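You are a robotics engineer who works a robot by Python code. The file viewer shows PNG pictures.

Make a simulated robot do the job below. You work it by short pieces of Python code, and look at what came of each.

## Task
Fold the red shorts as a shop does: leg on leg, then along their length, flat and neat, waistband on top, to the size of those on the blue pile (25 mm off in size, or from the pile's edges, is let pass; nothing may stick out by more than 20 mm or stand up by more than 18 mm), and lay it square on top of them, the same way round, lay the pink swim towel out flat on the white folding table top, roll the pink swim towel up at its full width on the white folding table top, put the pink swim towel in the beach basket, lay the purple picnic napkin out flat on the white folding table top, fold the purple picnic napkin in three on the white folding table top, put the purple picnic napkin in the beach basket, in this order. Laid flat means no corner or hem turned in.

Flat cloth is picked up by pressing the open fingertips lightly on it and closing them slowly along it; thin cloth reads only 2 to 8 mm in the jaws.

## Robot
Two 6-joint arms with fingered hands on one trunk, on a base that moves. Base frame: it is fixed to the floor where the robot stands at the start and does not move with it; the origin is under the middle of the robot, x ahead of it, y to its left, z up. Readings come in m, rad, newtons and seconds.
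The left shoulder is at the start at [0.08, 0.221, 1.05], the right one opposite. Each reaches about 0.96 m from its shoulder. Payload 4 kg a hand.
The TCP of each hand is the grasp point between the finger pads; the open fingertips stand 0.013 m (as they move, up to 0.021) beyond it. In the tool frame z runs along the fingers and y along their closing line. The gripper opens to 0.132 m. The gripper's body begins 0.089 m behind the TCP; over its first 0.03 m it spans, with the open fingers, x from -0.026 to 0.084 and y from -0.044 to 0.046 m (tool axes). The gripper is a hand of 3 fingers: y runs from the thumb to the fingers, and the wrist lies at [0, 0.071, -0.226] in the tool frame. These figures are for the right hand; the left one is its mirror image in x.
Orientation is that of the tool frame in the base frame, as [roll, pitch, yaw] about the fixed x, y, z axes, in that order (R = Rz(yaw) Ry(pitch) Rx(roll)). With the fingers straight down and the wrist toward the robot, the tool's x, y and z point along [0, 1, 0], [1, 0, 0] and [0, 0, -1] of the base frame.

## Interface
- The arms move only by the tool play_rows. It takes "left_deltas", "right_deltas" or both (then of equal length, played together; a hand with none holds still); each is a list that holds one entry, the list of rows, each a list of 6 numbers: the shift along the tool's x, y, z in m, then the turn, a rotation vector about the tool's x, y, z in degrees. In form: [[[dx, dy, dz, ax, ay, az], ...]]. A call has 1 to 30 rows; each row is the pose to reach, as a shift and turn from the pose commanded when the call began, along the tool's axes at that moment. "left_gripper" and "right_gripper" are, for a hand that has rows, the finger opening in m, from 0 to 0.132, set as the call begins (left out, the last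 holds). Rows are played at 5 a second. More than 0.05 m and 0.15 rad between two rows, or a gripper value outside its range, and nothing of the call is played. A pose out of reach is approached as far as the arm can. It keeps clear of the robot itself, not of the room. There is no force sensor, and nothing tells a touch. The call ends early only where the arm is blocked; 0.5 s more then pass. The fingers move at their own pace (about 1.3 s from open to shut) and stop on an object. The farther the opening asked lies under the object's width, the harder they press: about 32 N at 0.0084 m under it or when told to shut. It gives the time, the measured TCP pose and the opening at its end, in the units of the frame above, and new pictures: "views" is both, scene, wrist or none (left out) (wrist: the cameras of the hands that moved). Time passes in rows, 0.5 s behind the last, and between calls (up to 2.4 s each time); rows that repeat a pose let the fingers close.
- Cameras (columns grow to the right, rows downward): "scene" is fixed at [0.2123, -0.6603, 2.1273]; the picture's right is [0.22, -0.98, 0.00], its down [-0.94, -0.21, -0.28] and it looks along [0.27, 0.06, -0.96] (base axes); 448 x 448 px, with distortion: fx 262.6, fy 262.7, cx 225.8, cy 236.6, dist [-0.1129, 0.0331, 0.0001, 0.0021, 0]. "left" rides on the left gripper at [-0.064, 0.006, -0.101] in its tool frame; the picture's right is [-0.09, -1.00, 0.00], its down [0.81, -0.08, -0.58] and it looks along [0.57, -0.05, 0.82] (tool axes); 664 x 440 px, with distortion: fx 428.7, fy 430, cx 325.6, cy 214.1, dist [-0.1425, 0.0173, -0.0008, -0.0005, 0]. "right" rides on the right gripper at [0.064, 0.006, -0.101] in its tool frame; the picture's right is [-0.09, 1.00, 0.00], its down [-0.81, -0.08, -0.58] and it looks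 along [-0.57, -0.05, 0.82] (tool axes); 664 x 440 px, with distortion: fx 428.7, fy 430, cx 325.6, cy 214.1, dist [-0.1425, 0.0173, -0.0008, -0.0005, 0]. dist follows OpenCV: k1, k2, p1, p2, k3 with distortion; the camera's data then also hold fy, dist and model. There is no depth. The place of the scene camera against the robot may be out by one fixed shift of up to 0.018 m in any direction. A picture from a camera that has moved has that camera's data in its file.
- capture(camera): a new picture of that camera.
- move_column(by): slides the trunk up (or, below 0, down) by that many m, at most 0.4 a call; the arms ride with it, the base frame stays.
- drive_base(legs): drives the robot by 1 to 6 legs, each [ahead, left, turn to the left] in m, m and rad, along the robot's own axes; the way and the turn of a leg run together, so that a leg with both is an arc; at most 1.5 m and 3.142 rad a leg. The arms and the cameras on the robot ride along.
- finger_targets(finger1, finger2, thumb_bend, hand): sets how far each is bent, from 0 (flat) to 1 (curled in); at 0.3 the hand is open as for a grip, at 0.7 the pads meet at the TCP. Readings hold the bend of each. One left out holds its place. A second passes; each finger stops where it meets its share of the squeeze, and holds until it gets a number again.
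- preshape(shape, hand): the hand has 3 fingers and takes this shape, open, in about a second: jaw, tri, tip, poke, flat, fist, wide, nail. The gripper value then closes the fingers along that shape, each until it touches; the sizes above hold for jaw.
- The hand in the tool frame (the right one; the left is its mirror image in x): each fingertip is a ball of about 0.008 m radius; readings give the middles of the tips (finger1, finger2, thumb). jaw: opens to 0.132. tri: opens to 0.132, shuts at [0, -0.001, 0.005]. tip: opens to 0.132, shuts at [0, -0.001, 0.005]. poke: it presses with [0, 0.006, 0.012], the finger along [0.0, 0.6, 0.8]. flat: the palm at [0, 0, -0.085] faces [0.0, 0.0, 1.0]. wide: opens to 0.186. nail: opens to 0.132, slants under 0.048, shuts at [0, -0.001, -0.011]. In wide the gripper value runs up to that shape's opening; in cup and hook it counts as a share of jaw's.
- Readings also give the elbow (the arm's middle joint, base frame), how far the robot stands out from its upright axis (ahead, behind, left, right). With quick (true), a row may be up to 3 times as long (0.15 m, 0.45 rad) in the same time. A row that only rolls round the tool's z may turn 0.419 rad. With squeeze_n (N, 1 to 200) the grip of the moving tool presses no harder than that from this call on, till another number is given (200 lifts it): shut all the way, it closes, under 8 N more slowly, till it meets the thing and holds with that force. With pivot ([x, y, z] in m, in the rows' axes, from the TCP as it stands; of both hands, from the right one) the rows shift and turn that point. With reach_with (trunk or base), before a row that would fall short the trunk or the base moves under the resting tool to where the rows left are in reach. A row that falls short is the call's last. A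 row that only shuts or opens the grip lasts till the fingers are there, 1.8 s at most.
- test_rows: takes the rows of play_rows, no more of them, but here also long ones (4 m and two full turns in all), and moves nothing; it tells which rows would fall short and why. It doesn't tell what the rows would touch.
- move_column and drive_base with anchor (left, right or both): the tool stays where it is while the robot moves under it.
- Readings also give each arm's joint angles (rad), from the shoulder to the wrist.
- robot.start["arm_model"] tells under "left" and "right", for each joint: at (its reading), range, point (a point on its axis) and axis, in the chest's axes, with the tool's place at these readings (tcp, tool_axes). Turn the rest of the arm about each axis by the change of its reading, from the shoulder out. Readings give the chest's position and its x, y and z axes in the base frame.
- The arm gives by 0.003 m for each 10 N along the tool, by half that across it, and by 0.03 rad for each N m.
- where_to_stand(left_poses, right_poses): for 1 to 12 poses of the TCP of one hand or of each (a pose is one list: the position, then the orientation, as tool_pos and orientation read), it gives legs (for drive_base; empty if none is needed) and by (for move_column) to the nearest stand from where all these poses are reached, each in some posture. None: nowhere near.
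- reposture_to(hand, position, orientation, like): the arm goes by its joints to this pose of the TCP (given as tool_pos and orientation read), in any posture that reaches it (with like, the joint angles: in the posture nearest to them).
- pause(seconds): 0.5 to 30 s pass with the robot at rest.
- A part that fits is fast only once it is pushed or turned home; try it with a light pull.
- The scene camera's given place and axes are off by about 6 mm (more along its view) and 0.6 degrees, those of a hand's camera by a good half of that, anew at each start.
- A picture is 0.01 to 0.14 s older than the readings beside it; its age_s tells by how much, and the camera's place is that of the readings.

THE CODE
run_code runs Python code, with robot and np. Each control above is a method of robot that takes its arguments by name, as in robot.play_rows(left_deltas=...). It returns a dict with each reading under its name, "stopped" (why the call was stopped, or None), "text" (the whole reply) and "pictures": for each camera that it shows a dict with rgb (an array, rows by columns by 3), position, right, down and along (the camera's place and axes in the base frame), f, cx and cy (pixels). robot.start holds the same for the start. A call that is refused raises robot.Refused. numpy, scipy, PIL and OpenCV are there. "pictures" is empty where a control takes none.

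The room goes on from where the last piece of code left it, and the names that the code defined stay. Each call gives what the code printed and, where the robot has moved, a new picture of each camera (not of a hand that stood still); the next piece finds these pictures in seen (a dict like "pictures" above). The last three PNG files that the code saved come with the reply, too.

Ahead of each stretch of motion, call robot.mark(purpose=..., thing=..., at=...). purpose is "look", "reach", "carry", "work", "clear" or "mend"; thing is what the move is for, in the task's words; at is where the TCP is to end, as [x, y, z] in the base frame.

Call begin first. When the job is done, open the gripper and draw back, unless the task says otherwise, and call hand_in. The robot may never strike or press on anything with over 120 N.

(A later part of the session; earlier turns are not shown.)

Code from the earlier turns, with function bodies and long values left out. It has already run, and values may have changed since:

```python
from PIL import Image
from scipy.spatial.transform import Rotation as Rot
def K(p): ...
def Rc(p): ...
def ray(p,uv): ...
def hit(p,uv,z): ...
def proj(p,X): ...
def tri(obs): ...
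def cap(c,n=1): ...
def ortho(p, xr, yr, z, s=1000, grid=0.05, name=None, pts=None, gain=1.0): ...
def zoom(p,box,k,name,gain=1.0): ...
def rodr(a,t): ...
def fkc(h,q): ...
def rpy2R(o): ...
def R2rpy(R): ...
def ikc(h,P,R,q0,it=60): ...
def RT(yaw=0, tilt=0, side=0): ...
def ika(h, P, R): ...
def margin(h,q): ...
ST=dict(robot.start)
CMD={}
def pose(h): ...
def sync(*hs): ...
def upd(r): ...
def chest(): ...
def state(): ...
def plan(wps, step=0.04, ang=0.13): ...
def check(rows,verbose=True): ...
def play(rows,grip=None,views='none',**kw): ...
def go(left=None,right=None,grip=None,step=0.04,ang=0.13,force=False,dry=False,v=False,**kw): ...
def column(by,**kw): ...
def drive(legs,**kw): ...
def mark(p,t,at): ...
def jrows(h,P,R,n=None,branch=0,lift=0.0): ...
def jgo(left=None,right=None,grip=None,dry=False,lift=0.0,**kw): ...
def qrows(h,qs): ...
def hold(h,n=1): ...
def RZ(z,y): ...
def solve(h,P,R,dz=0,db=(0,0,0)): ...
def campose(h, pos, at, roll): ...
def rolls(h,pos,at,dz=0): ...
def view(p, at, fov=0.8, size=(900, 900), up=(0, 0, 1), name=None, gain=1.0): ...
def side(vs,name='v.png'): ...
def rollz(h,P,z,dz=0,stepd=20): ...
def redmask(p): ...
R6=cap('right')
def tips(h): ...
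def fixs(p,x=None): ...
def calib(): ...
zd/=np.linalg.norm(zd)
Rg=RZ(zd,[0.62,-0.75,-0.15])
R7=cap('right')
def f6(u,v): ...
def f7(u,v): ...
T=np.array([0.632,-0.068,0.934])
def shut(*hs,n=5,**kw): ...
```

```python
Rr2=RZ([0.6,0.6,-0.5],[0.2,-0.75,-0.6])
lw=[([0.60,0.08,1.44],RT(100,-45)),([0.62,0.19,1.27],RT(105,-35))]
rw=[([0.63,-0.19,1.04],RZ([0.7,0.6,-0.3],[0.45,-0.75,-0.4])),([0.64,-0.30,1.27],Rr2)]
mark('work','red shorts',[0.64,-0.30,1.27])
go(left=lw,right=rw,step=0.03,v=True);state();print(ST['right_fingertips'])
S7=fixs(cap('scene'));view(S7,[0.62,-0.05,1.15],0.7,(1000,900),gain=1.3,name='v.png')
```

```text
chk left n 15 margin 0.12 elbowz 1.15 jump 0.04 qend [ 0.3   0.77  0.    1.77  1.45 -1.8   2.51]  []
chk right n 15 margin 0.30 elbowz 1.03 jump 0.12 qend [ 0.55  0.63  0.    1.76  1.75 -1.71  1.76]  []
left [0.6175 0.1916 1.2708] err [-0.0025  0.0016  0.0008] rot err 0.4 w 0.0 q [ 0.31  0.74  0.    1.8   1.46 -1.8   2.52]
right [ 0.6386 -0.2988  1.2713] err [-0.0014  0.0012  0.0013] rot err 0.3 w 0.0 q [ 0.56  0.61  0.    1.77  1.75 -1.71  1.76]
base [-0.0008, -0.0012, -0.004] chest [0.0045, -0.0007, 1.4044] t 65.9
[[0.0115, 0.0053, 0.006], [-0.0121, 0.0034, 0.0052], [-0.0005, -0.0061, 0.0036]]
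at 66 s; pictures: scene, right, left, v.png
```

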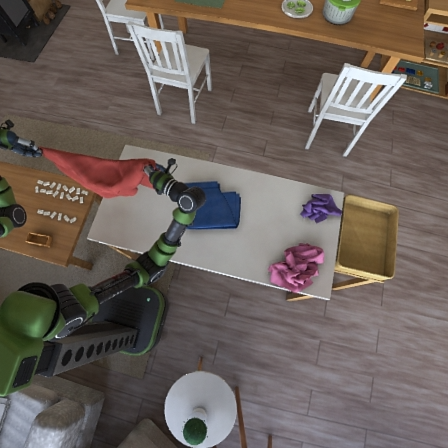

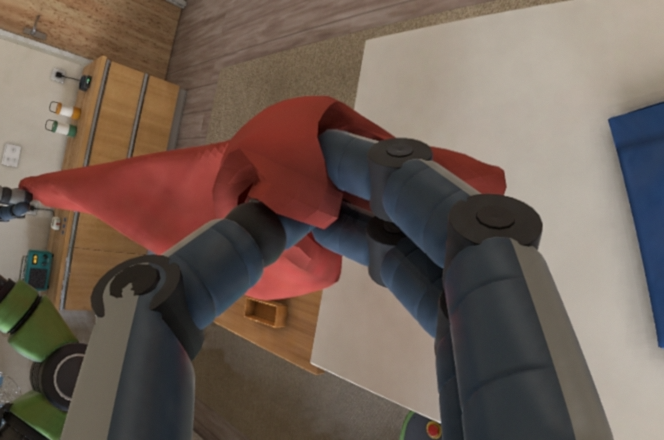

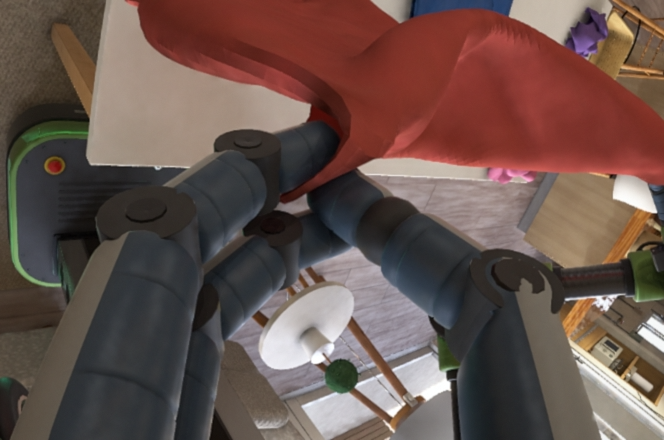

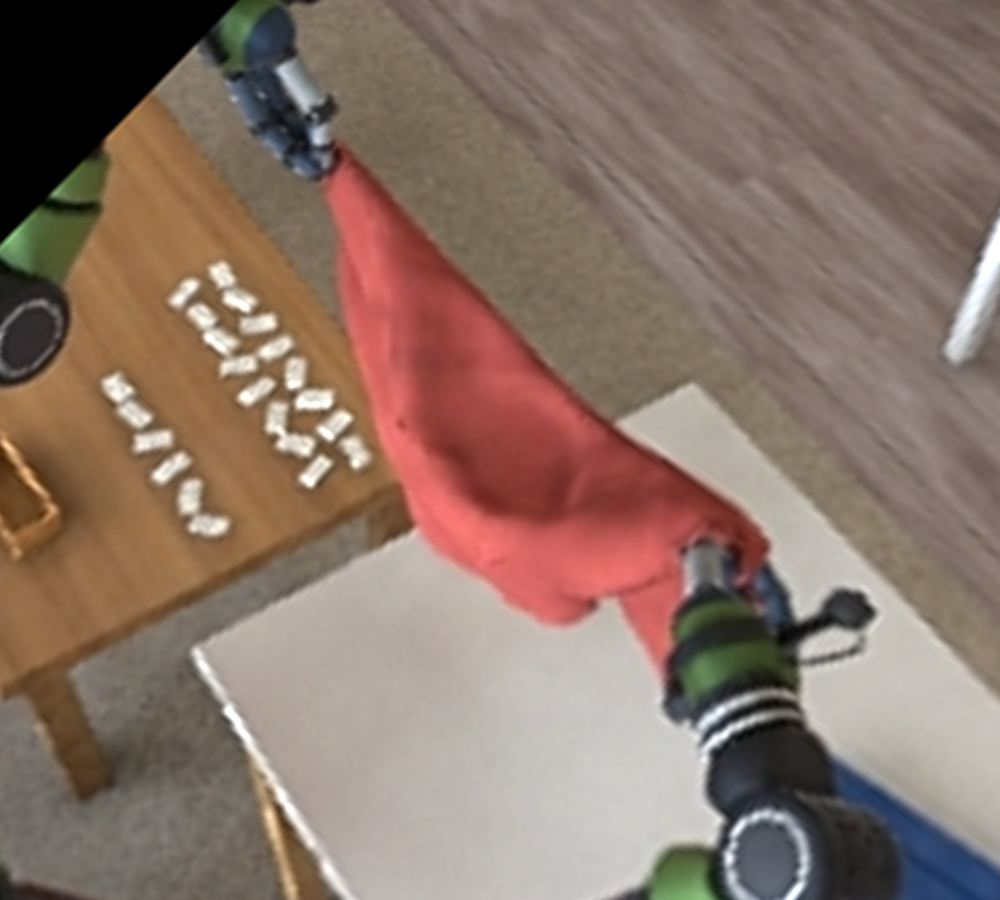

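```python
lw=[([0.60,0.15,1.14],RT(105,-30)),([0.58,0.07,1.02],RT(105,-25))]
rw=[([0.62,-0.2,1.42],RT(-100,-50)),([0.60,-0.07,1.50],RT(-100,-50))]
mark('work','red shorts',[0.60,-0.07,1.50])
go(left=lw,right=rw,step=0.03,v=True)
Pl,Rl=campose('left',np.array([0.50,0.44,1.22]),[0.6,-0.07,1.13],-100);print(Pl,solve('left',Pl,Rl))
mark('clear','red shorts',Pl)
play({'left':hold('left',3)},grip={'left':0.132})
go(left=[([0.56,0.2,1.1],RT(105,-40)),(Pl,Rl)],v=True)
upd(robot.pause(seconds=2))
L8=cap('left');S8=fixs(cap('scene'))
V1=view(L8,[0.6,-0.07,1.15],0.72,(650,1100),gain=1.4);V2=view(S8,[0.6,-0.07,1.15],0.55,(650,1100),gain=1.4);side([V1,V2])
```

```text
chk left n 13 margin 0.20 elbowz 1.05 jump 0.04 qend [ 0.01  0.29  0.    1.82  1.07 -1.59  2.16]  []
chk right n 13 margin 0.14 elbowz 1.13 jump 0.15 qend [ 0.13  1.13  0.    1.74  1.53 -1.55  2.86]  []
[0.5271 0.3241 1.2   ] (array([ 0.7669,  0.1061,  0.    ,  2.0452,  1.956 , -1.318 ,  2.042 ]), np.float64(0.5204652564757124))
chk left n 11 margin 0.24 elbowz 1.03 jump 0.11 qend [ 0.77  0.11  0.    2.05  1.96 -1.32  2.04]  []
at 78 s; pictures: scene, right, left, v.png
```

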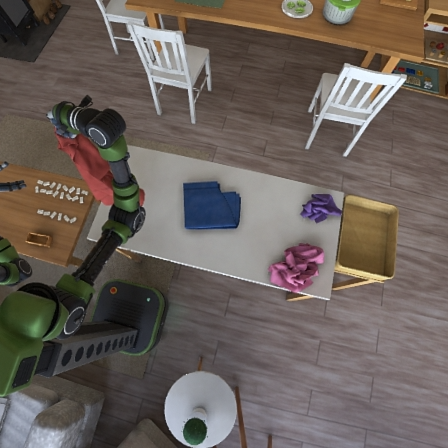

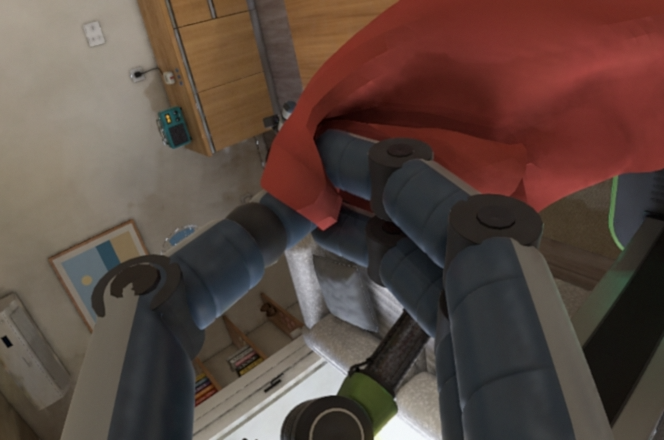

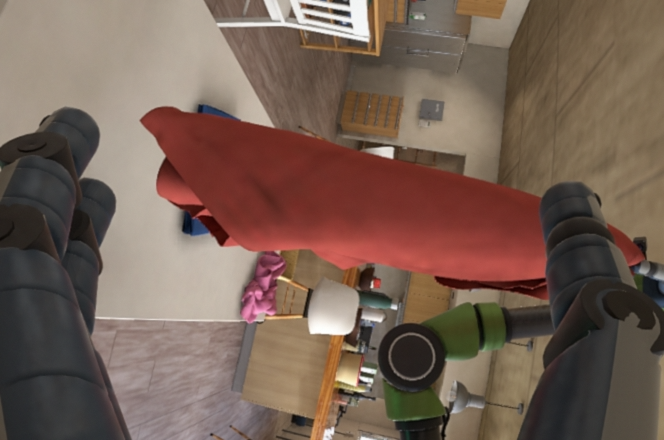

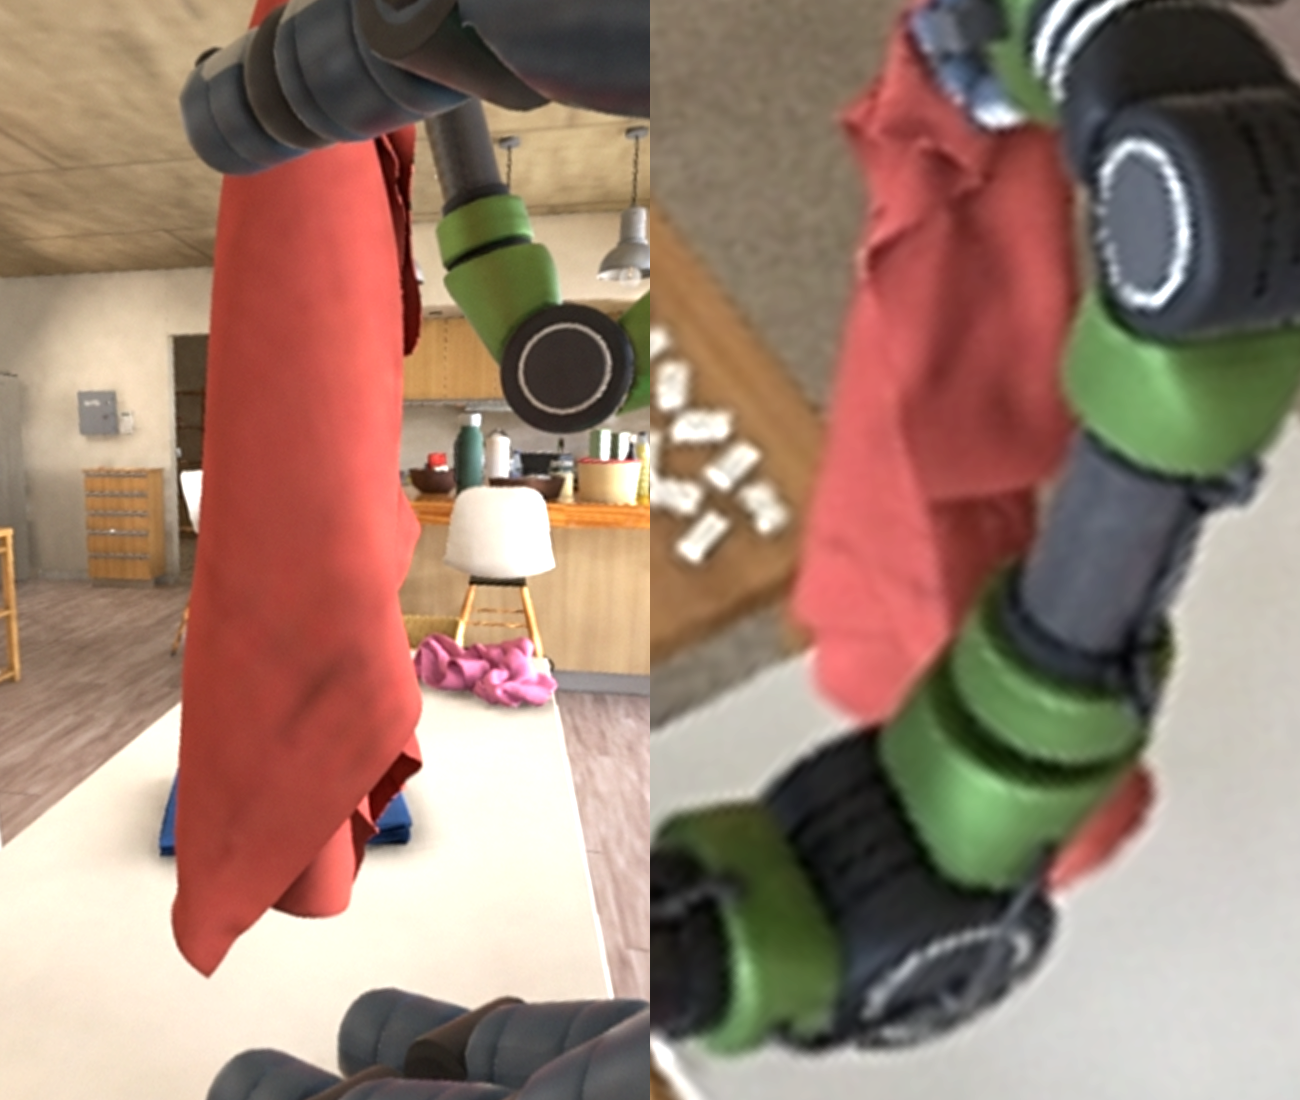

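```python
rolls('left',[0.30,0.13,1.2],[0.68,-0.09,1.17])
for p in ([0.7,-0.1,1.5],[0.75,-0.1,1.5]):
  for yaw in (-100,-110,-120): print(p,yaw,solve('right',p,RT(yaw,-50)))
rollz('right',[0.72,-0.1,1.5],[0.8,0.1,-0.5])
```

```text
-100 [0.41 0.07 1.19] z [ 0.98  0.08 -0.16] y [-0.16 -0.03 -0.99] [-1.07 -0.46  0.    2.47 -1.96 -1.02 -1.77] 0.09
-80 [0.41 0.07 1.19] z [1.   0.08 0.04] y [ 0.02  0.27 -0.96] [-0.96 -0.54  0.    2.39 -2.29 -0.82 -1.62] 0.17
-40 [0.41 0.07 1.2 ] z [ 0.92 -0.1   0.38] y [ 0.32  0.75 -0.58] [-0.49 -0.62  0.    2.29  2.72 -0.7  -0.73] 0.14
-20 [0.4  0.07 1.2 ] z [ 0.84 -0.26  0.48] y [ 0.42  0.87 -0.27] [-0.2  -0.59  0.    2.28  2.19 -0.96 -0.41] 0.29
0 [0.4  0.07 1.2 ] z [ 0.74 -0.43  0.52] y [0.46 0.89 0.08] [ 0.03 -0.53  0.    2.29  1.88 -1.26 -0.34] 0.28
20 [0.4  0.07 1.2 ] z [ 0.64 -0.6   0.48] y [0.43 0.8  0.41] [ 0.17 -0.44  0.    2.33  1.65 -1.5  -0.37] 0.24
40 [0.4  0.07 1.19] z [ 0.55 -0.74  0.39] y [0.35 0.62 0.7 ] [ 0.24 -0.35  0.    2.39  1.45 -1.69 -0.45] 0.17
60 [0.4  0.07 1.19] z [ 0.47 -0.85  0.23] y [0.22 0.37 0.9 ] [ 0.26 -0.25  0.    2.47  1.24 -1.83 -0.56] 0.09
[0.7, -0.1, 1.5] -100 (array([ 0.1633,  1.2724,  0.    ,  1.288 ,  1.5631, -1.56  ,  2.5577]), np.float64(0.44425471197872923))
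[0.7, -0.1, 1.5] -110 (array([ 0.1565,  1.2077,  0.    ,  1.4692,  1.3996, -1.4797,  2.6819]), np.float64(0.3200650423029643))
[0.7, -0.1, 1.5] -120 (array([ 0.136 ,  1.1581,  0.    ,  1.6234,  1.2068, -1.4314,  2.8042]), np.float64(0.1977835392411853))
[0.75, -0.1, 1.5] -100 (array([ 0.1505,  1.3875,  0.    ,  0.9953,  1.5557, -1.55  ,  2.3802]), np.float64(0.4571096638423513))
[0.75, -0.1, 1.5] -110 (array([ 0.1435,  1.2956,  0.    ,  1.2265,  1.4047, -1.447 ,  2.5295]), np.float64(0.47244736591358016))
[0.75, -0.1, 1.5] -120 (array([ 0.124 ,  1.2285,  0.    ,  1.4092,  1.2182, -1.3762,  2.6694]), np.float64(0.3325562043947663))
-160 y [-0.53  0.28 -0.8 ] x [-0.06 -0.95 -0.29] [-0.27  1.    0.    1.98 -0.39 -1.31 -2.78] 0.22
-140 y [-0.48  0.59 -0.65] x [-0.24 -0.8  -0.55] [-0.32  1.04  0.    1.93 -0.63 -1.42 -2.46] 0.54
-120 y [-0.37  0.83 -0.42] x [-0.39 -0.55 -0.74] [-0.35  1.09  0.    1.87 -0.82 -1.57 -2.17] 0.43
-100 y [-0.21  0.97 -0.15] x [-0.49 -0.24 -0.84] [-0.36  1.15  0.    1.79 -0.92 -1.76 -1.89] 0.24
-80 y [-0.03  0.99  0.15] x [-0.54  0.11 -0.84] [-0.36  1.21  0.    1.71 -0.96 -1.97 -1.62] 0.03
80 y [ 0.21 -0.97  0.15] x [0.49 0.24 0.84] [-0.06  1.2   0.    1.75  0.82 -1.96  1.68] 0.04
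100 y [ 0.03 -0.99 -0.15] x [ 0.54 -0.11  0.84] [-0.06  1.14  0.    1.83  0.77 -1.76  1.94] 0.25
120 y [-0.15 -0.89 -0.42] x [ 0.51 -0.44  0.74] [-0.07  1.08  0.    1.91  0.64 -1.57  2.21] 0.44
140 y [-0.32 -0.69 -0.65] x [ 0.43 -0.72  0.55] [-0.11  1.03  0.    1.96  0.45 -1.42  2.5 ] 0.5
160 y [-0.45 -0.4  -0.8 ] x [ 0.3  -0.91  0.29] [-0.16  1.    0.    2.    0.19 -1.31  2.82] 0.18
at 78 s; pictures: none, as the robot has not moved
```

```python
Pl,Rl=campose('left',np.array([0.32,0.13,1.22]),[0.70,-0.09,1.2],10);print(Pl,solve('left',Pl,Rl))
rl=jrows('left',Pl,Rl)
n=len(rl);P0,R0_=CMD['right'];P1,R1_=np.array([0.72,-0.10,1.50]),RT(-120,-50)
def lerp(a,b,s):
    return (a[0]+(b[0]-a[0])*s,a[1]@Rot.from_rotvec(Rot.from_matrix(a[1].T@b[1]).as_rotvec()*s).as_matrix())
sm=lambda s:s*s*(3-2*s)
rows={'left':rl,'right':[lerp((P0,R0_),(P1,R1_),sm((i+1)/n)) for i in range(n)]}
print(np.array([p for p,_ in rl])[::3])
assert check(rows)
mark('reach','red shorts',Pl)
play(rows);upd(robot.pause(seconds=1))
L9=cap('left');S9=fixs(cap('scene'))
V1=view(L9,[0.70,-0.09,1.2],0.55,(750,1100),gain=1.6);V2=view(S9,[0.72,-0.1,1.15],0.55,(650,1100),gain=1.4);side([V1,V2])
```

```text
[0.4234 0.0678 1.2183] (array([ 0.0928, -0.4086,  0.    ,  2.3139,  1.7589, -1.355 , -0.2862]), np.float64(0.25169464777173856))
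[[0.5347 0.3082 1.1912]
 [0.5468 0.2598 1.1759]
 [0.5412 0.2091 1.1762]
 [0.5151 0.1557 1.1881]
 [0.4673 0.1019 1.2062]]
chk left n 15 margin 0.25 elbowz 1.02 jump 0.16 qend [ 0.09 -0.41  0.    2.31  1.76 -1.36 -0.29]  []
chk right n 15 margin 0.14 elbowz 1.27 jump 0.03 qend [ 0.13  1.18  0.    1.54  1.21 -1.41  2.75]  []
at 83 s; pictures: scene, right, left, v.png
```

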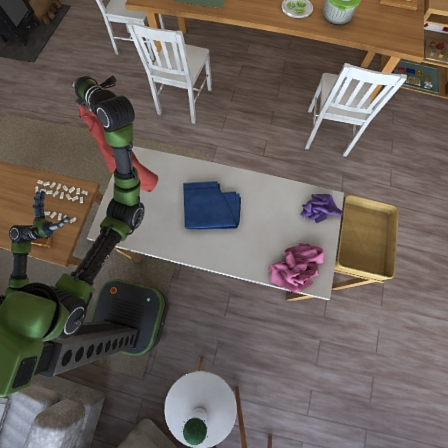

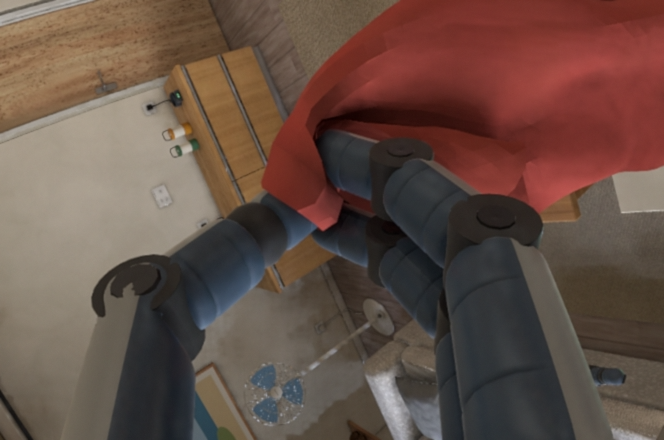

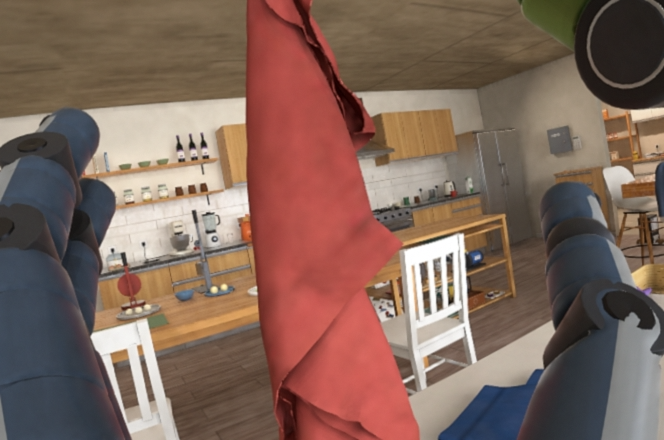

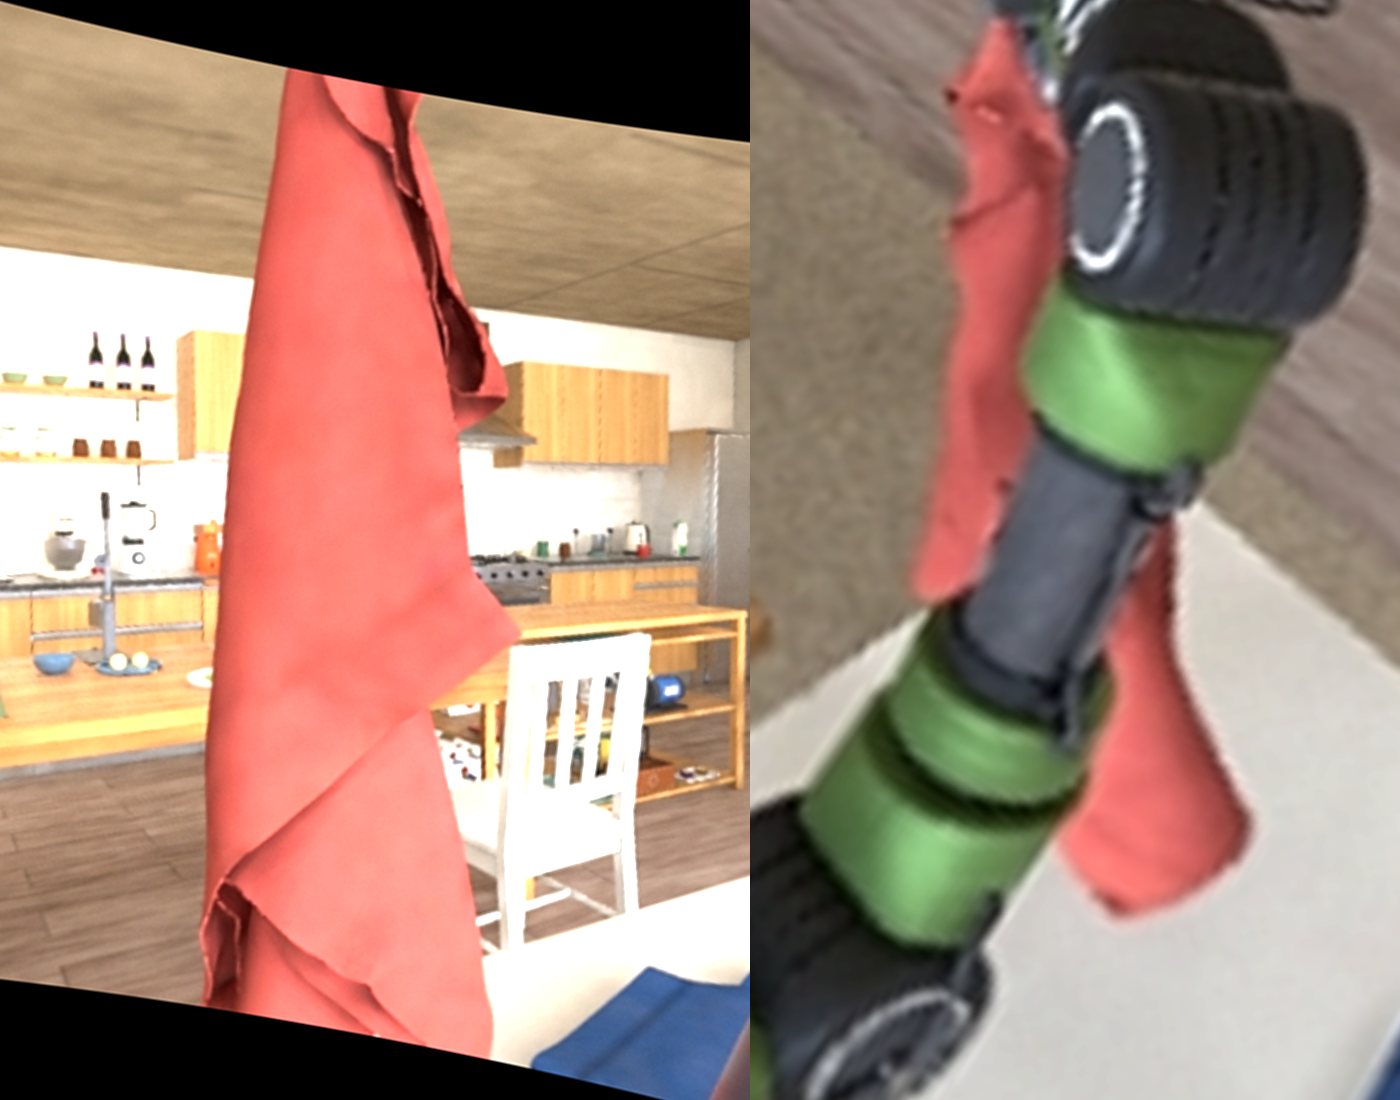

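```python
print(ST['right_elbow'])
rolls('left',[0.44,-0.24,1.08],[0.72,-0.1,0.98])
print()
for az in (40,20,0,-20,-40):
    print(az);rollz('right',[0.70,-0.05,1.5],[0.8*np.cos(np.radians(az)),0.8*np.sin(np.radians(az)),-0.55],stepd=30)
```

```text
[0.4378, -0.2671, 1.2898]
-20 [ 0.54 -0.19  1.05] z [0.75 0.6  0.26] y [-0.55  0.8  -0.24] [-1.09  0.57  0.    0.71 -2.11 -1.2  -2.63] 0.38
20 [ 0.54 -0.19  1.05] z [0.93 0.25 0.27] y [-0.34  0.85  0.41] [-1.05  0.24  0.    1.35 -1.45 -0.69  2.53] 0.47
40 [ 0.55 -0.19  1.05] z [0.98 0.08 0.17] y [-0.18  0.71  0.68] [-1.02  0.17  0.    1.56 -0.89 -0.75  1.79] 0.84
60 [ 0.54 -0.19  1.04] z [ 1.   -0.06  0.03] y [0.   0.49 0.87] [-0.99  0.17  0.    1.7  -0.54 -1.01  1.25] 0.87
80 [ 0.54 -0.19  1.04] z [ 0.98 -0.14 -0.15] y [0.18 0.2  0.96] [-0.96  0.22  0.    1.76 -0.4  -1.35  0.89] 0.66
100 [ 0.54 -0.19  1.04] z [ 0.92 -0.17 -0.34] y [ 0.33 -0.11  0.94] [-0.94  0.32  0.    1.74 -0.38 -1.68  0.61] 0.33
120 [ 0.54 -0.19  1.04] z [ 0.84 -0.14 -0.52] y [ 0.43 -0.41  0.8 ] [-0.93  0.45  0.    1.64 -0.44 -1.96  0.35] 0.05

40
-150 y [-0.7   0.07 -0.71] x [ 0.34 -0.85 -0.41] [-0.13  1.05  0.    1.94  0.24 -1.39 -2.75] 0.25
-120 y [-0.77  0.48 -0.41] x [-0.05 -0.7  -0.71] [-0.2   1.1   0.    1.91 -0.1  -1.61 -2.32] 0.4
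-90 y [-0.64  0.77  0.  ] x [-0.43 -0.36 -0.82] [-0.24  1.19  0.    1.82 -0.32 -1.89 -1.94] 0.12
90 y [ 0.64 -0.77  0.  ] x [0.43 0.36 0.82] [ 0.01  1.26  0.    1.52  1.34 -1.96  1.6 ] 0.04
120 y [ 0.34 -0.85 -0.41] x [ 0.7  -0.07  0.71] [ 0.02  1.16  0.    1.66  1.28 -1.65  2.02] 0.36
150 y [-0.05 -0.7  -0.71] x [ 0.77 -0.48  0.41] [-0.    1.08  0.    1.8   1.05 -1.4   2.49] 0.52
20
-150 y [-0.63  0.3  -0.71] x [ 0.03 -0.91 -0.41] [-0.31  1.04  0.    1.98 -0.29 -1.42 -2.68] 0.32
-120 y [-0.56  0.72 -0.41] x [-0.29 -0.64 -0.71] [-0.37  1.1   0.    1.9  -0.61 -1.63 -2.25] 0.38
-90 y [-0.34  0.94  0.  ] x [-0.53 -0.19 -0.82] [-0.39  1.19  0.    1.78 -0.79 -1.9  -1.86] 0.1
90 y [ 0.34 -0.94  0.  ] x [0.53 0.19 0.82] [-0.08  1.2   0.    1.73  0.99 -1.91  1.79] 0.1
120 y [ 0.03 -0.91 -0.41] x [ 0.63 -0.3   0.71] [-0.09  1.11  0.    1.85  0.84 -1.62  2.2 ] 0.39
150 y [-0.29 -0.64 -0.71] x [ 0.56 -0.72  0.41] [-0.14  1.04  0.    1.95  0.54 -1.42  2.64] 0.36
0
-150 y [-0.49  0.5  -0.71] x [-0.28 -0.87 -0.41] [-0.47  1.06  0.    1.88 -0.82 -1.41 -2.57] 0.43
-120 y [-0.28  0.87 -0.41] x [-0.49 -0.5  -0.71] [-0.51  1.13  0.    1.76 -1.09 -1.63 -2.11] 0.38
-90 y [0. 1. 0.] x [-0.57  0.   -0.82] [-0.51  1.23  0.    1.63 -1.19 -1.93 -1.69] 0.08
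90 y [ 0. -1.  0.] x [0.57 0.   0.82] [-0.22  1.19  0.    1.82  0.54 -1.9   1.91] 0.11
120 y [-0.28 -0.87 -0.41] x [ 0.49 -0.5   0.71] [-0.26  1.1   0.    1.92  0.34 -1.62  2.29] 0.38
150 y [-0.49 -0.5  -0.71] x [ 0.28 -0.87  0.41] [-0.32  1.04  0.    1.98  0.   -1.42  2.72] 0.28
-20
-180 y [-0.53  0.19 -0.82] x [-0.34 -0.94 -0.  ] [-0.54  1.06  0.    1.8  -0.94 -1.3  -2.91] 0.09
-150 y [-0.29  0.64 -0.71] x [-0.56 -0.72 -0.41] [-0.58  1.12  0.    1.67 -1.29 -1.44 -2.37] 0.57
-120 y [ 0.03  0.91 -0.41] x [-0.63 -0.3  -0.71] [-0.59  1.21  0.    1.51 -1.47 -1.71 -1.9 ] 0.29
90 y [-0.34 -0.94  0.  ] x [ 0.53 -0.19  0.82] [-0.38  1.19  0.    1.79  0.07 -1.86  1.98] 0.15
120 y [-0.56 -0.72 -0.41] x [ 0.29 -0.64  0.71] [-0.42  1.11  0.    1.87 -0.17 -1.57  2.36] 0.43
150 y [-0.63 -0.3  -0.71] x [-0.03 -0.91  0.41] [-0.49  1.06  0.    1.87 -0.52 -1.36  2.82] 0.18
-40
-180 y [-0.43  0.36 -0.82] x [-0.64 -0.77 -0.  ] [-0.61  1.15  0.    1.52 -1.39 -1.37 -2.67] 0.33
-150 y [-0.05  0.7  -0.71] x [-0.77 -0.48 -0.41] [-0.62  1.23  0.    1.34 -1.65 -1.59 -2.14] 0.42
-120 y [ 0.34  0.85 -0.41] x [-0.7  -0.07 -0.71] [-0.61  1.34  0.    1.15 -1.74 -1.91 -1.67] 0.1
90 y [-0.64 -0.77  0.  ] x [ 0.43 -0.36  0.82] [-0.5   1.22  0.    1.65 -0.36 -1.77  2.1 ] 0.24
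120 y [-0.77 -0.48 -0.41] x [ 0.05 -0.7   0.71] [-0.54  1.15  0.    1.69 -0.63 -1.5   2.51] 0.49
at 83 s; pictures: none, as the robot has not moved
```

```python
def RA(az,el,roll):
    z=[np.cos(np.radians(el))*np.cos(np.radians(az)),np.cos(np.radians(el))*np.sin(np.radians(az)),-np.sin(np.radians(el))]
    return RZ(z,[0,0,1])@rodr([0,0,1],np.radians(roll))
rolls('left',[0.35,-0.02,1.1],[0.70,-0.05,1.0])
rw=[([0.71,-0.08,1.5],RA(30,38,150)),([0.70,-0.05,1.5],RA(-35,35,128))]
rows=plan({'right':rw},0.03,0.1)
Pl,Rl=campose('left',np.array([0.35,-0.02,1.1]),[0.70,-0.05,1.0],50)
rows['left']=jrows('left',Pl,Rl,n=len(rows['right']));print(np.array([p for p,_ in rows['left']])[::3])
assert check(rows)
mark('work','red shorts',[0.70,-0.05,1.5])
play(rows);upd(robot.pause(seconds=1.5))
L9=cap('left');S9=fixs(cap('scene'))
V1=view(L9,[0.70,-0.05,1.03],0.5,(750,1100),gain=1.3);V2=view(S9,[0.70,-0.05,1.15],0.55,(650,1100),gain=1.4);side([V1,V2])
```

```text
-160 [ 0.46 -0.03  1.06] z [ 0.65  0.14 -0.74] y [-0.24 -0.89 -0.38] [-1.    0.19  0.    2.   -1.42 -1.94 -1.5 ] 0.06
-140 [ 0.47 -0.03  1.06] z [ 0.69  0.31 -0.65] y [-0.3  -0.69 -0.65] [-1.05  0.17  0.    1.89 -1.62 -1.81 -1.66] 0.19
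-120 [ 0.47 -0.03  1.07] z [ 0.75  0.43 -0.5 ] y [-0.33 -0.41 -0.85] [-1.09  0.13  0.    1.8  -1.78 -1.67 -1.79] 0.34
-100 [ 0.47 -0.03  1.07] z [ 0.8   0.5  -0.32] y [-0.33 -0.07 -0.94] [-1.11  0.08  0.    1.74 -1.93 -1.5  -1.91] 0.51
-80 [ 0.47 -0.03  1.07] z [ 0.86  0.5  -0.13] y [-0.3   0.27 -0.92] [-1.1  -0.    0.    1.71 -2.07 -1.3  -2.02] 0.71
-60 [ 0.47 -0.03  1.07] z [0.9  0.42 0.05] y [-0.23  0.58 -0.78] [-1.06 -0.1   0.    1.72 -2.2  -1.07 -2.12] 0.66
-40 [ 0.47 -0.03  1.07] z [0.94 0.29 0.2 ] y [-0.14  0.83 -0.55] [-0.99 -0.2   0.    1.77 -2.35 -0.8  -2.19] 0.51
-20 [ 0.47 -0.03  1.07] z [0.95 0.12 0.29] y [-0.04  0.97 -0.25] [-0.89 -0.29  0.    1.85 -2.59 -0.49 -2.18] 0.27
20 [ 0.47 -0.03  1.07] z [ 0.92 -0.27  0.3 ] y [0.14 0.9  0.41] [-0.59 -0.41  0.    2.07  1.21 -0.34 -0.16] 0.5
40 [ 0.47 -0.03  1.07] z [ 0.87 -0.44  0.2 ] y [0.2  0.7  0.68] [-0.48 -0.41  0.    2.18  0.79 -0.7   0.01] 0.39
60 [ 0.47 -0.03  1.07] z [ 0.82 -0.57  0.05] y [0.23 0.42 0.88] [-0.42 -0.36  0.    2.28  0.54 -1.05 -0.01] 0.28
80 [ 0.47 -0.03  1.07] z [ 0.76 -0.63 -0.13] y [0.23 0.08 0.97] [-0.44 -0.27  0.    2.35  0.31 -1.38 -0.1 ] 0.21
100 [ 0.46 -0.03  1.07] z [ 0.71 -0.63 -0.32] y [ 0.19 -0.26  0.95] [-0.5  -0.15  0.    2.39  0.07 -1.68 -0.24] 0.18
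120 [ 0.46 -0.03  1.06] z [ 0.66 -0.56 -0.5 ] y [ 0.12 -0.57  0.81] [-0.61 -0.04  0.    2.37 -0.21 -1.93 -0.45] 0.08
[[ 0.4302  0.0564  1.2032]
 [ 0.4458  0.0275  1.1595]
 [ 0.4561  0.0058  1.1215]
 [ 0.4625 -0.0107  1.0924]
 [ 0.4656 -0.0245  1.0742]]
chk right n 15 margin 0.28 elbowz 1.26 jump 0.15 qend [-0.53  1.13  0.    1.74 -0.61 -1.46  2.59]  []
chk left n 15 margin 0.26 elbowz 1.04 jump 0.09 qend [-0.44 -0.39  0.    2.23  0.66 -0.87  0.01]  []
at 90 s; pictures: scene, right, left, v.png
```

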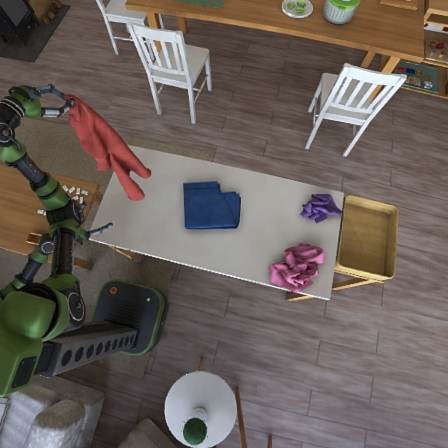

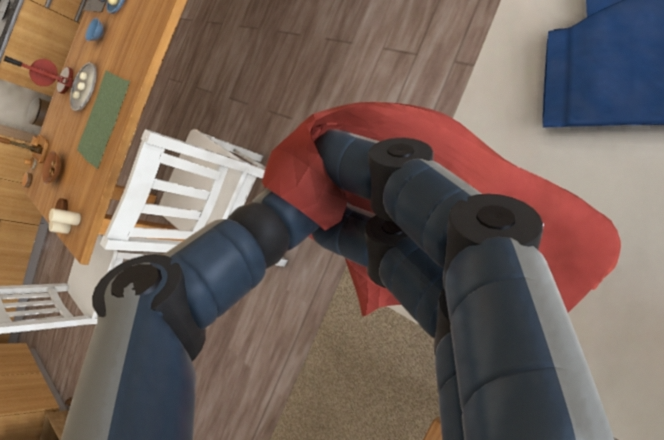

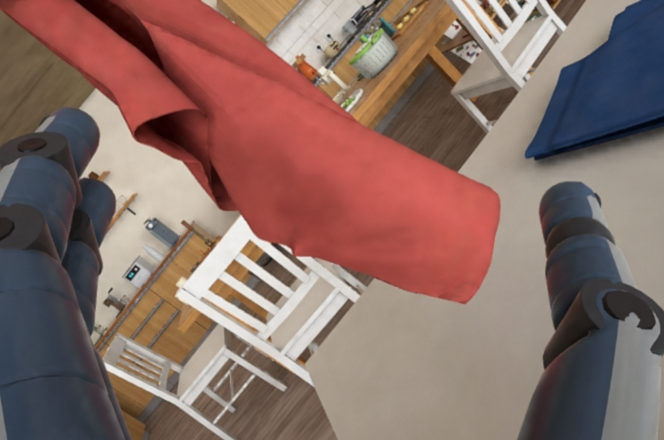

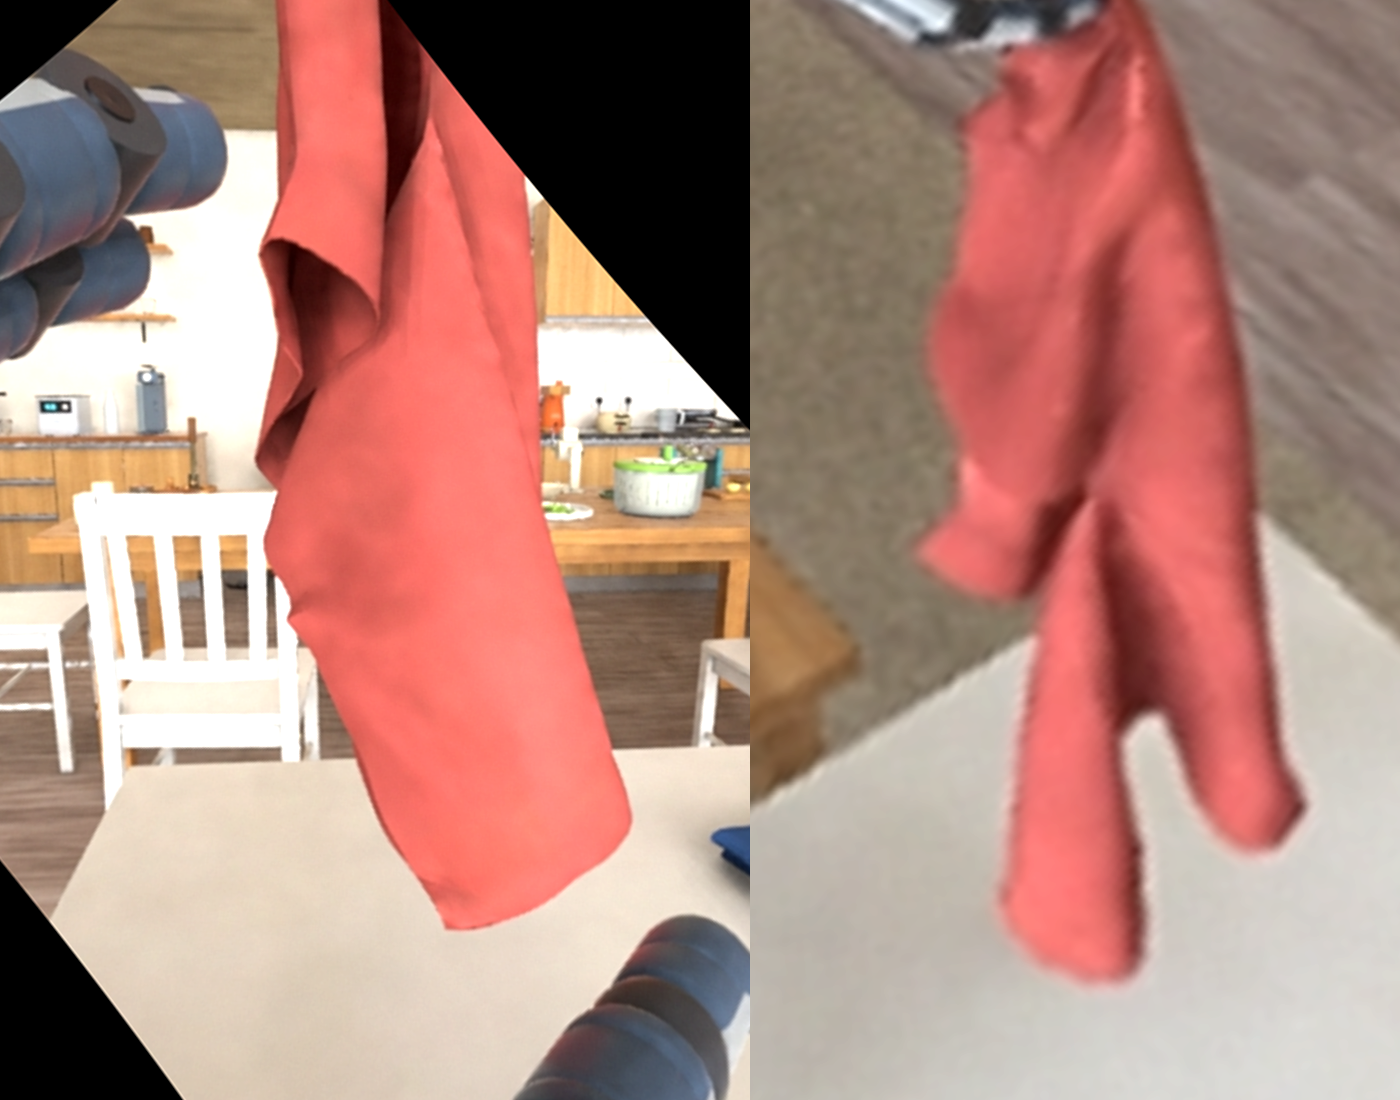

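```python
L9=cap('left');S9=fixs(cap('scene',3));R9=cap('right')
V1=view(L9,[0.70,-0.05,1.03],0.5,(750,1100),gain=1.3);V2=view(S9,[0.70,-0.05,1.15],0.55,(650,1100),gain=1.4)
for a,b in (((447,928),(255,910)),((632,820),(385,965)),((262,245),(170,552)),((378,310),(285,585)),((435,120),(340,495))):
    print(tri([(V1,a),(V2,b)]))
for b in ((552,805),(510,850),(405,712),(182,340),(215,125)):
    d=ray(V2,[b])[0];o=V2['position'];print(b,[ (o+d*(z-o[2])/d[2]).round(3) for z in (0.88,0.95,1.05,1.28)])
zoom(L9,(0,0,340,280),4,'l.png',1.3);zoom(R9,(220,60,640,340),3.2,'r.png',1.3)
```

```text
(array([ 0.6332, -0.0697,  0.8895]), [array([-9.6, -9.7]), array([0.2, 9.3])])
(array([ 0.6562, -0.1554,  0.9196]), [array([-8.9, -8. ]), array([-0.5,  8.8])])
(array([ 0.6386, -0.0043,  1.1506]), [array([-3.6, -2.4]), array([1.8, 2.2])])
(array([ 0.6777, -0.0474,  1.1338]), [array([-4.7, -3.1]), array([2.3, 3.8])])
(array([ 0.6948, -0.071 ,  1.211 ]), [array([-7.3, -5.5]), array([4.2, 6.3])])
(552, 805) [array([ 0.82 , -0.114,  0.88 ]), array([ 0.785, -0.145,  0.95 ]), array([ 0.736, -0.19 ,  1.05 ]), array([ 0.621, -0.292,  1.28 ])]
(510, 850) [array([ 0.78 , -0.122,  0.88 ]), array([ 0.748, -0.153,  0.95 ]), array([ 0.701, -0.196,  1.05 ]), array([ 0.594, -0.297,  1.28 ])]
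(405, 712) [array([ 0.796, -0.008,  0.88 ]), array([ 0.763, -0.045,  0.95 ]), array([ 0.715, -0.098,  1.05 ]), array([ 0.605, -0.22 ,  1.28 ])]
(182, 340) [array([0.879, 0.326, 0.88 ]), array([0.841, 0.27 , 0.95 ]), array([0.786, 0.191, 1.05 ]), array([0.661, 0.008, 1.28 ])]
(215, 125) [array([1.03 , 0.486, 0.88 ]), array([0.983, 0.421, 0.95 ]), array([0.917, 0.329, 1.05 ]), array([0.764, 0.116, 1.28 ])]
at 91 s; pictures: l.png, r.png
```

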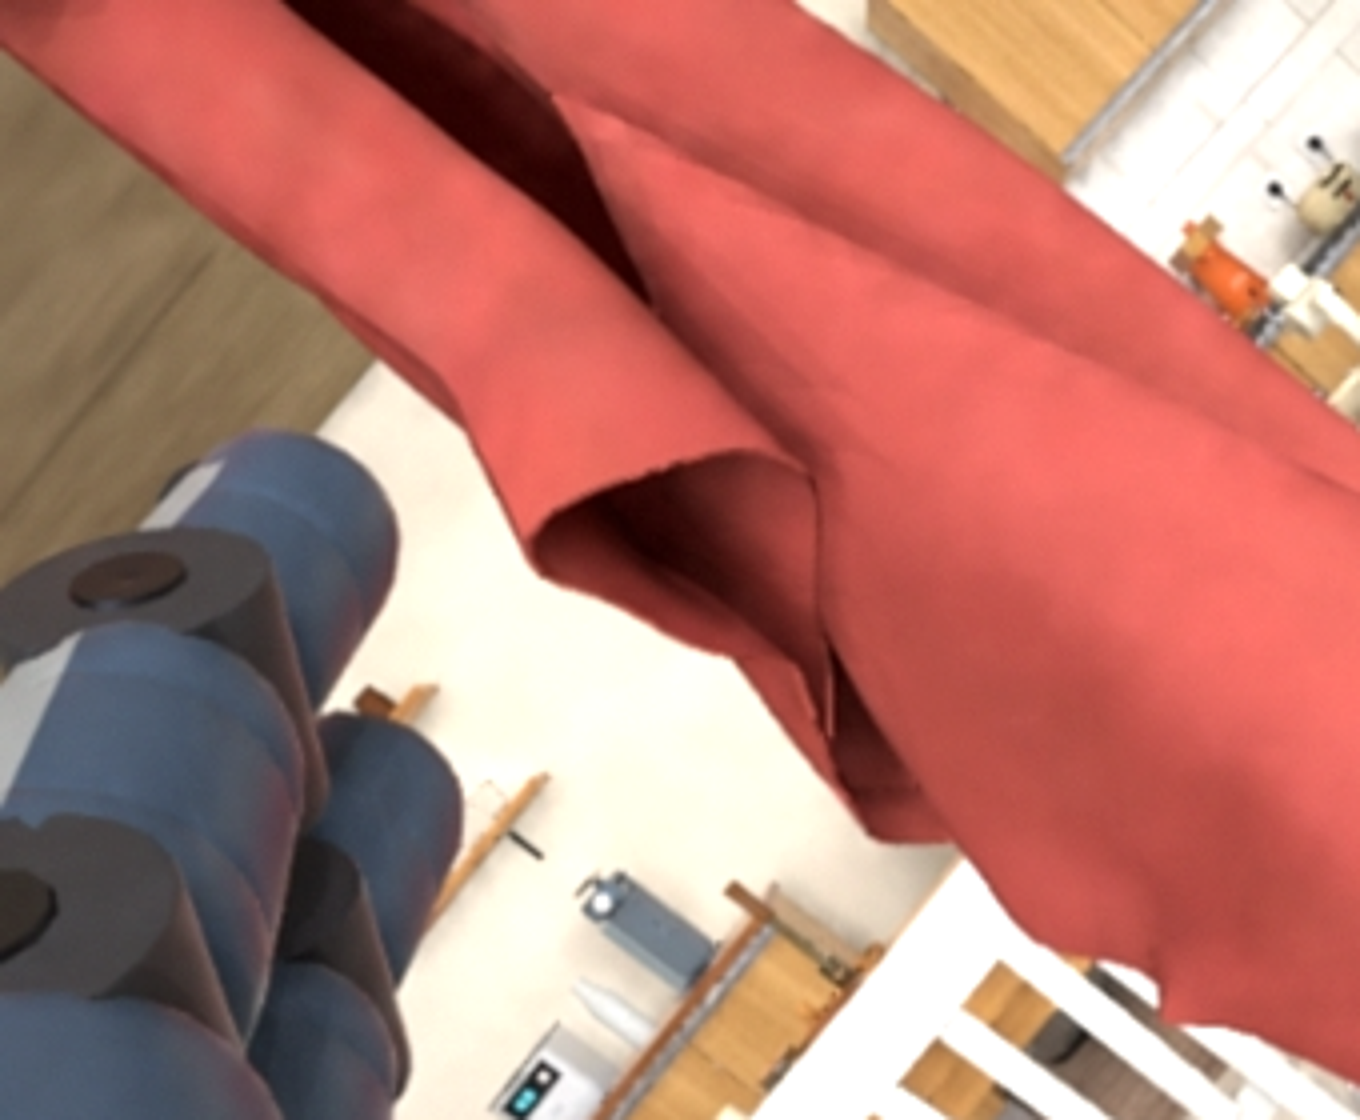

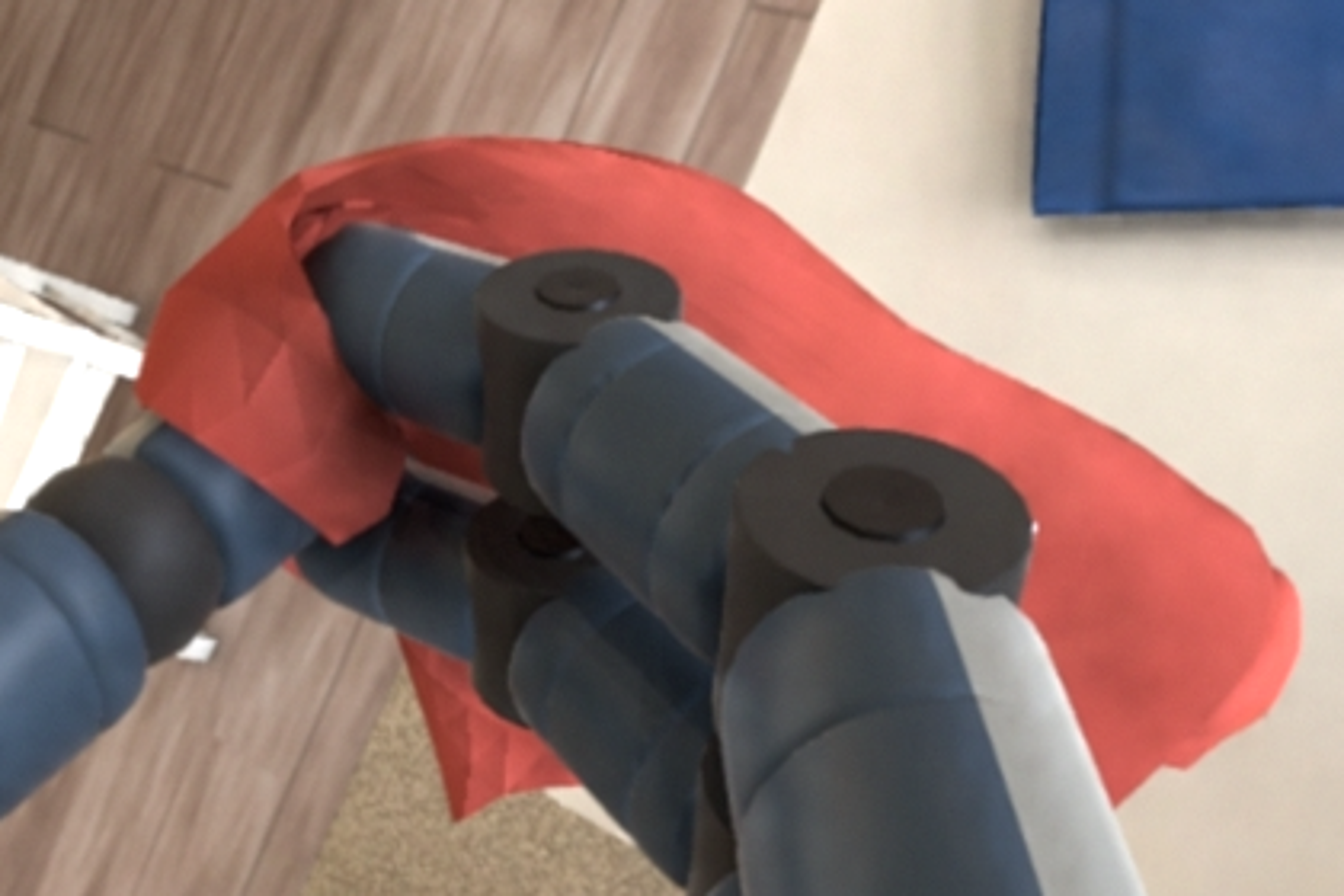

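```python
zd=np.array([0.72,-0.66,-0.05]);zd/=np.linalg.norm(zd);Rg=RZ(zd,[0.66,0.72,0.1]);T=np.array([0.652,-0.017,1.16])
print(solve('left',T,Rg),solve('left',T-0.1*zd,Rg))
mark('reach','red shorts',T)
go(left=[(T-0.11*zd+[0,0,-0.01],Rg)],v=True)
L10=cap('left');Image.fromarray(L10['rgb']).resize((1328,880),Image.BICUBIC).save('l.png');print(proj(L10,[0.6386,-0.004,1.1506])*2)
```

```text
(array([-0.077 ,  0.2706,  0.    ,  1.8034,  1.3777, -1.4454,  0.4788]), np.float64(0.5617785990913795)) (array([ 0.085 ,  0.0968,  0.    ,  2.0526,  1.4581, -1.5944,  0.5321]), np.float64(0.4127059961367696))
chk left n 7 margin 0.31 elbowz 1.02 jump 0.19 qend [ 0.1   0.07  0.    2.06  1.47 -1.61  0.51]  []
[649.8477 185.0962]
at 93 s; pictures: scene, left, l.png
```

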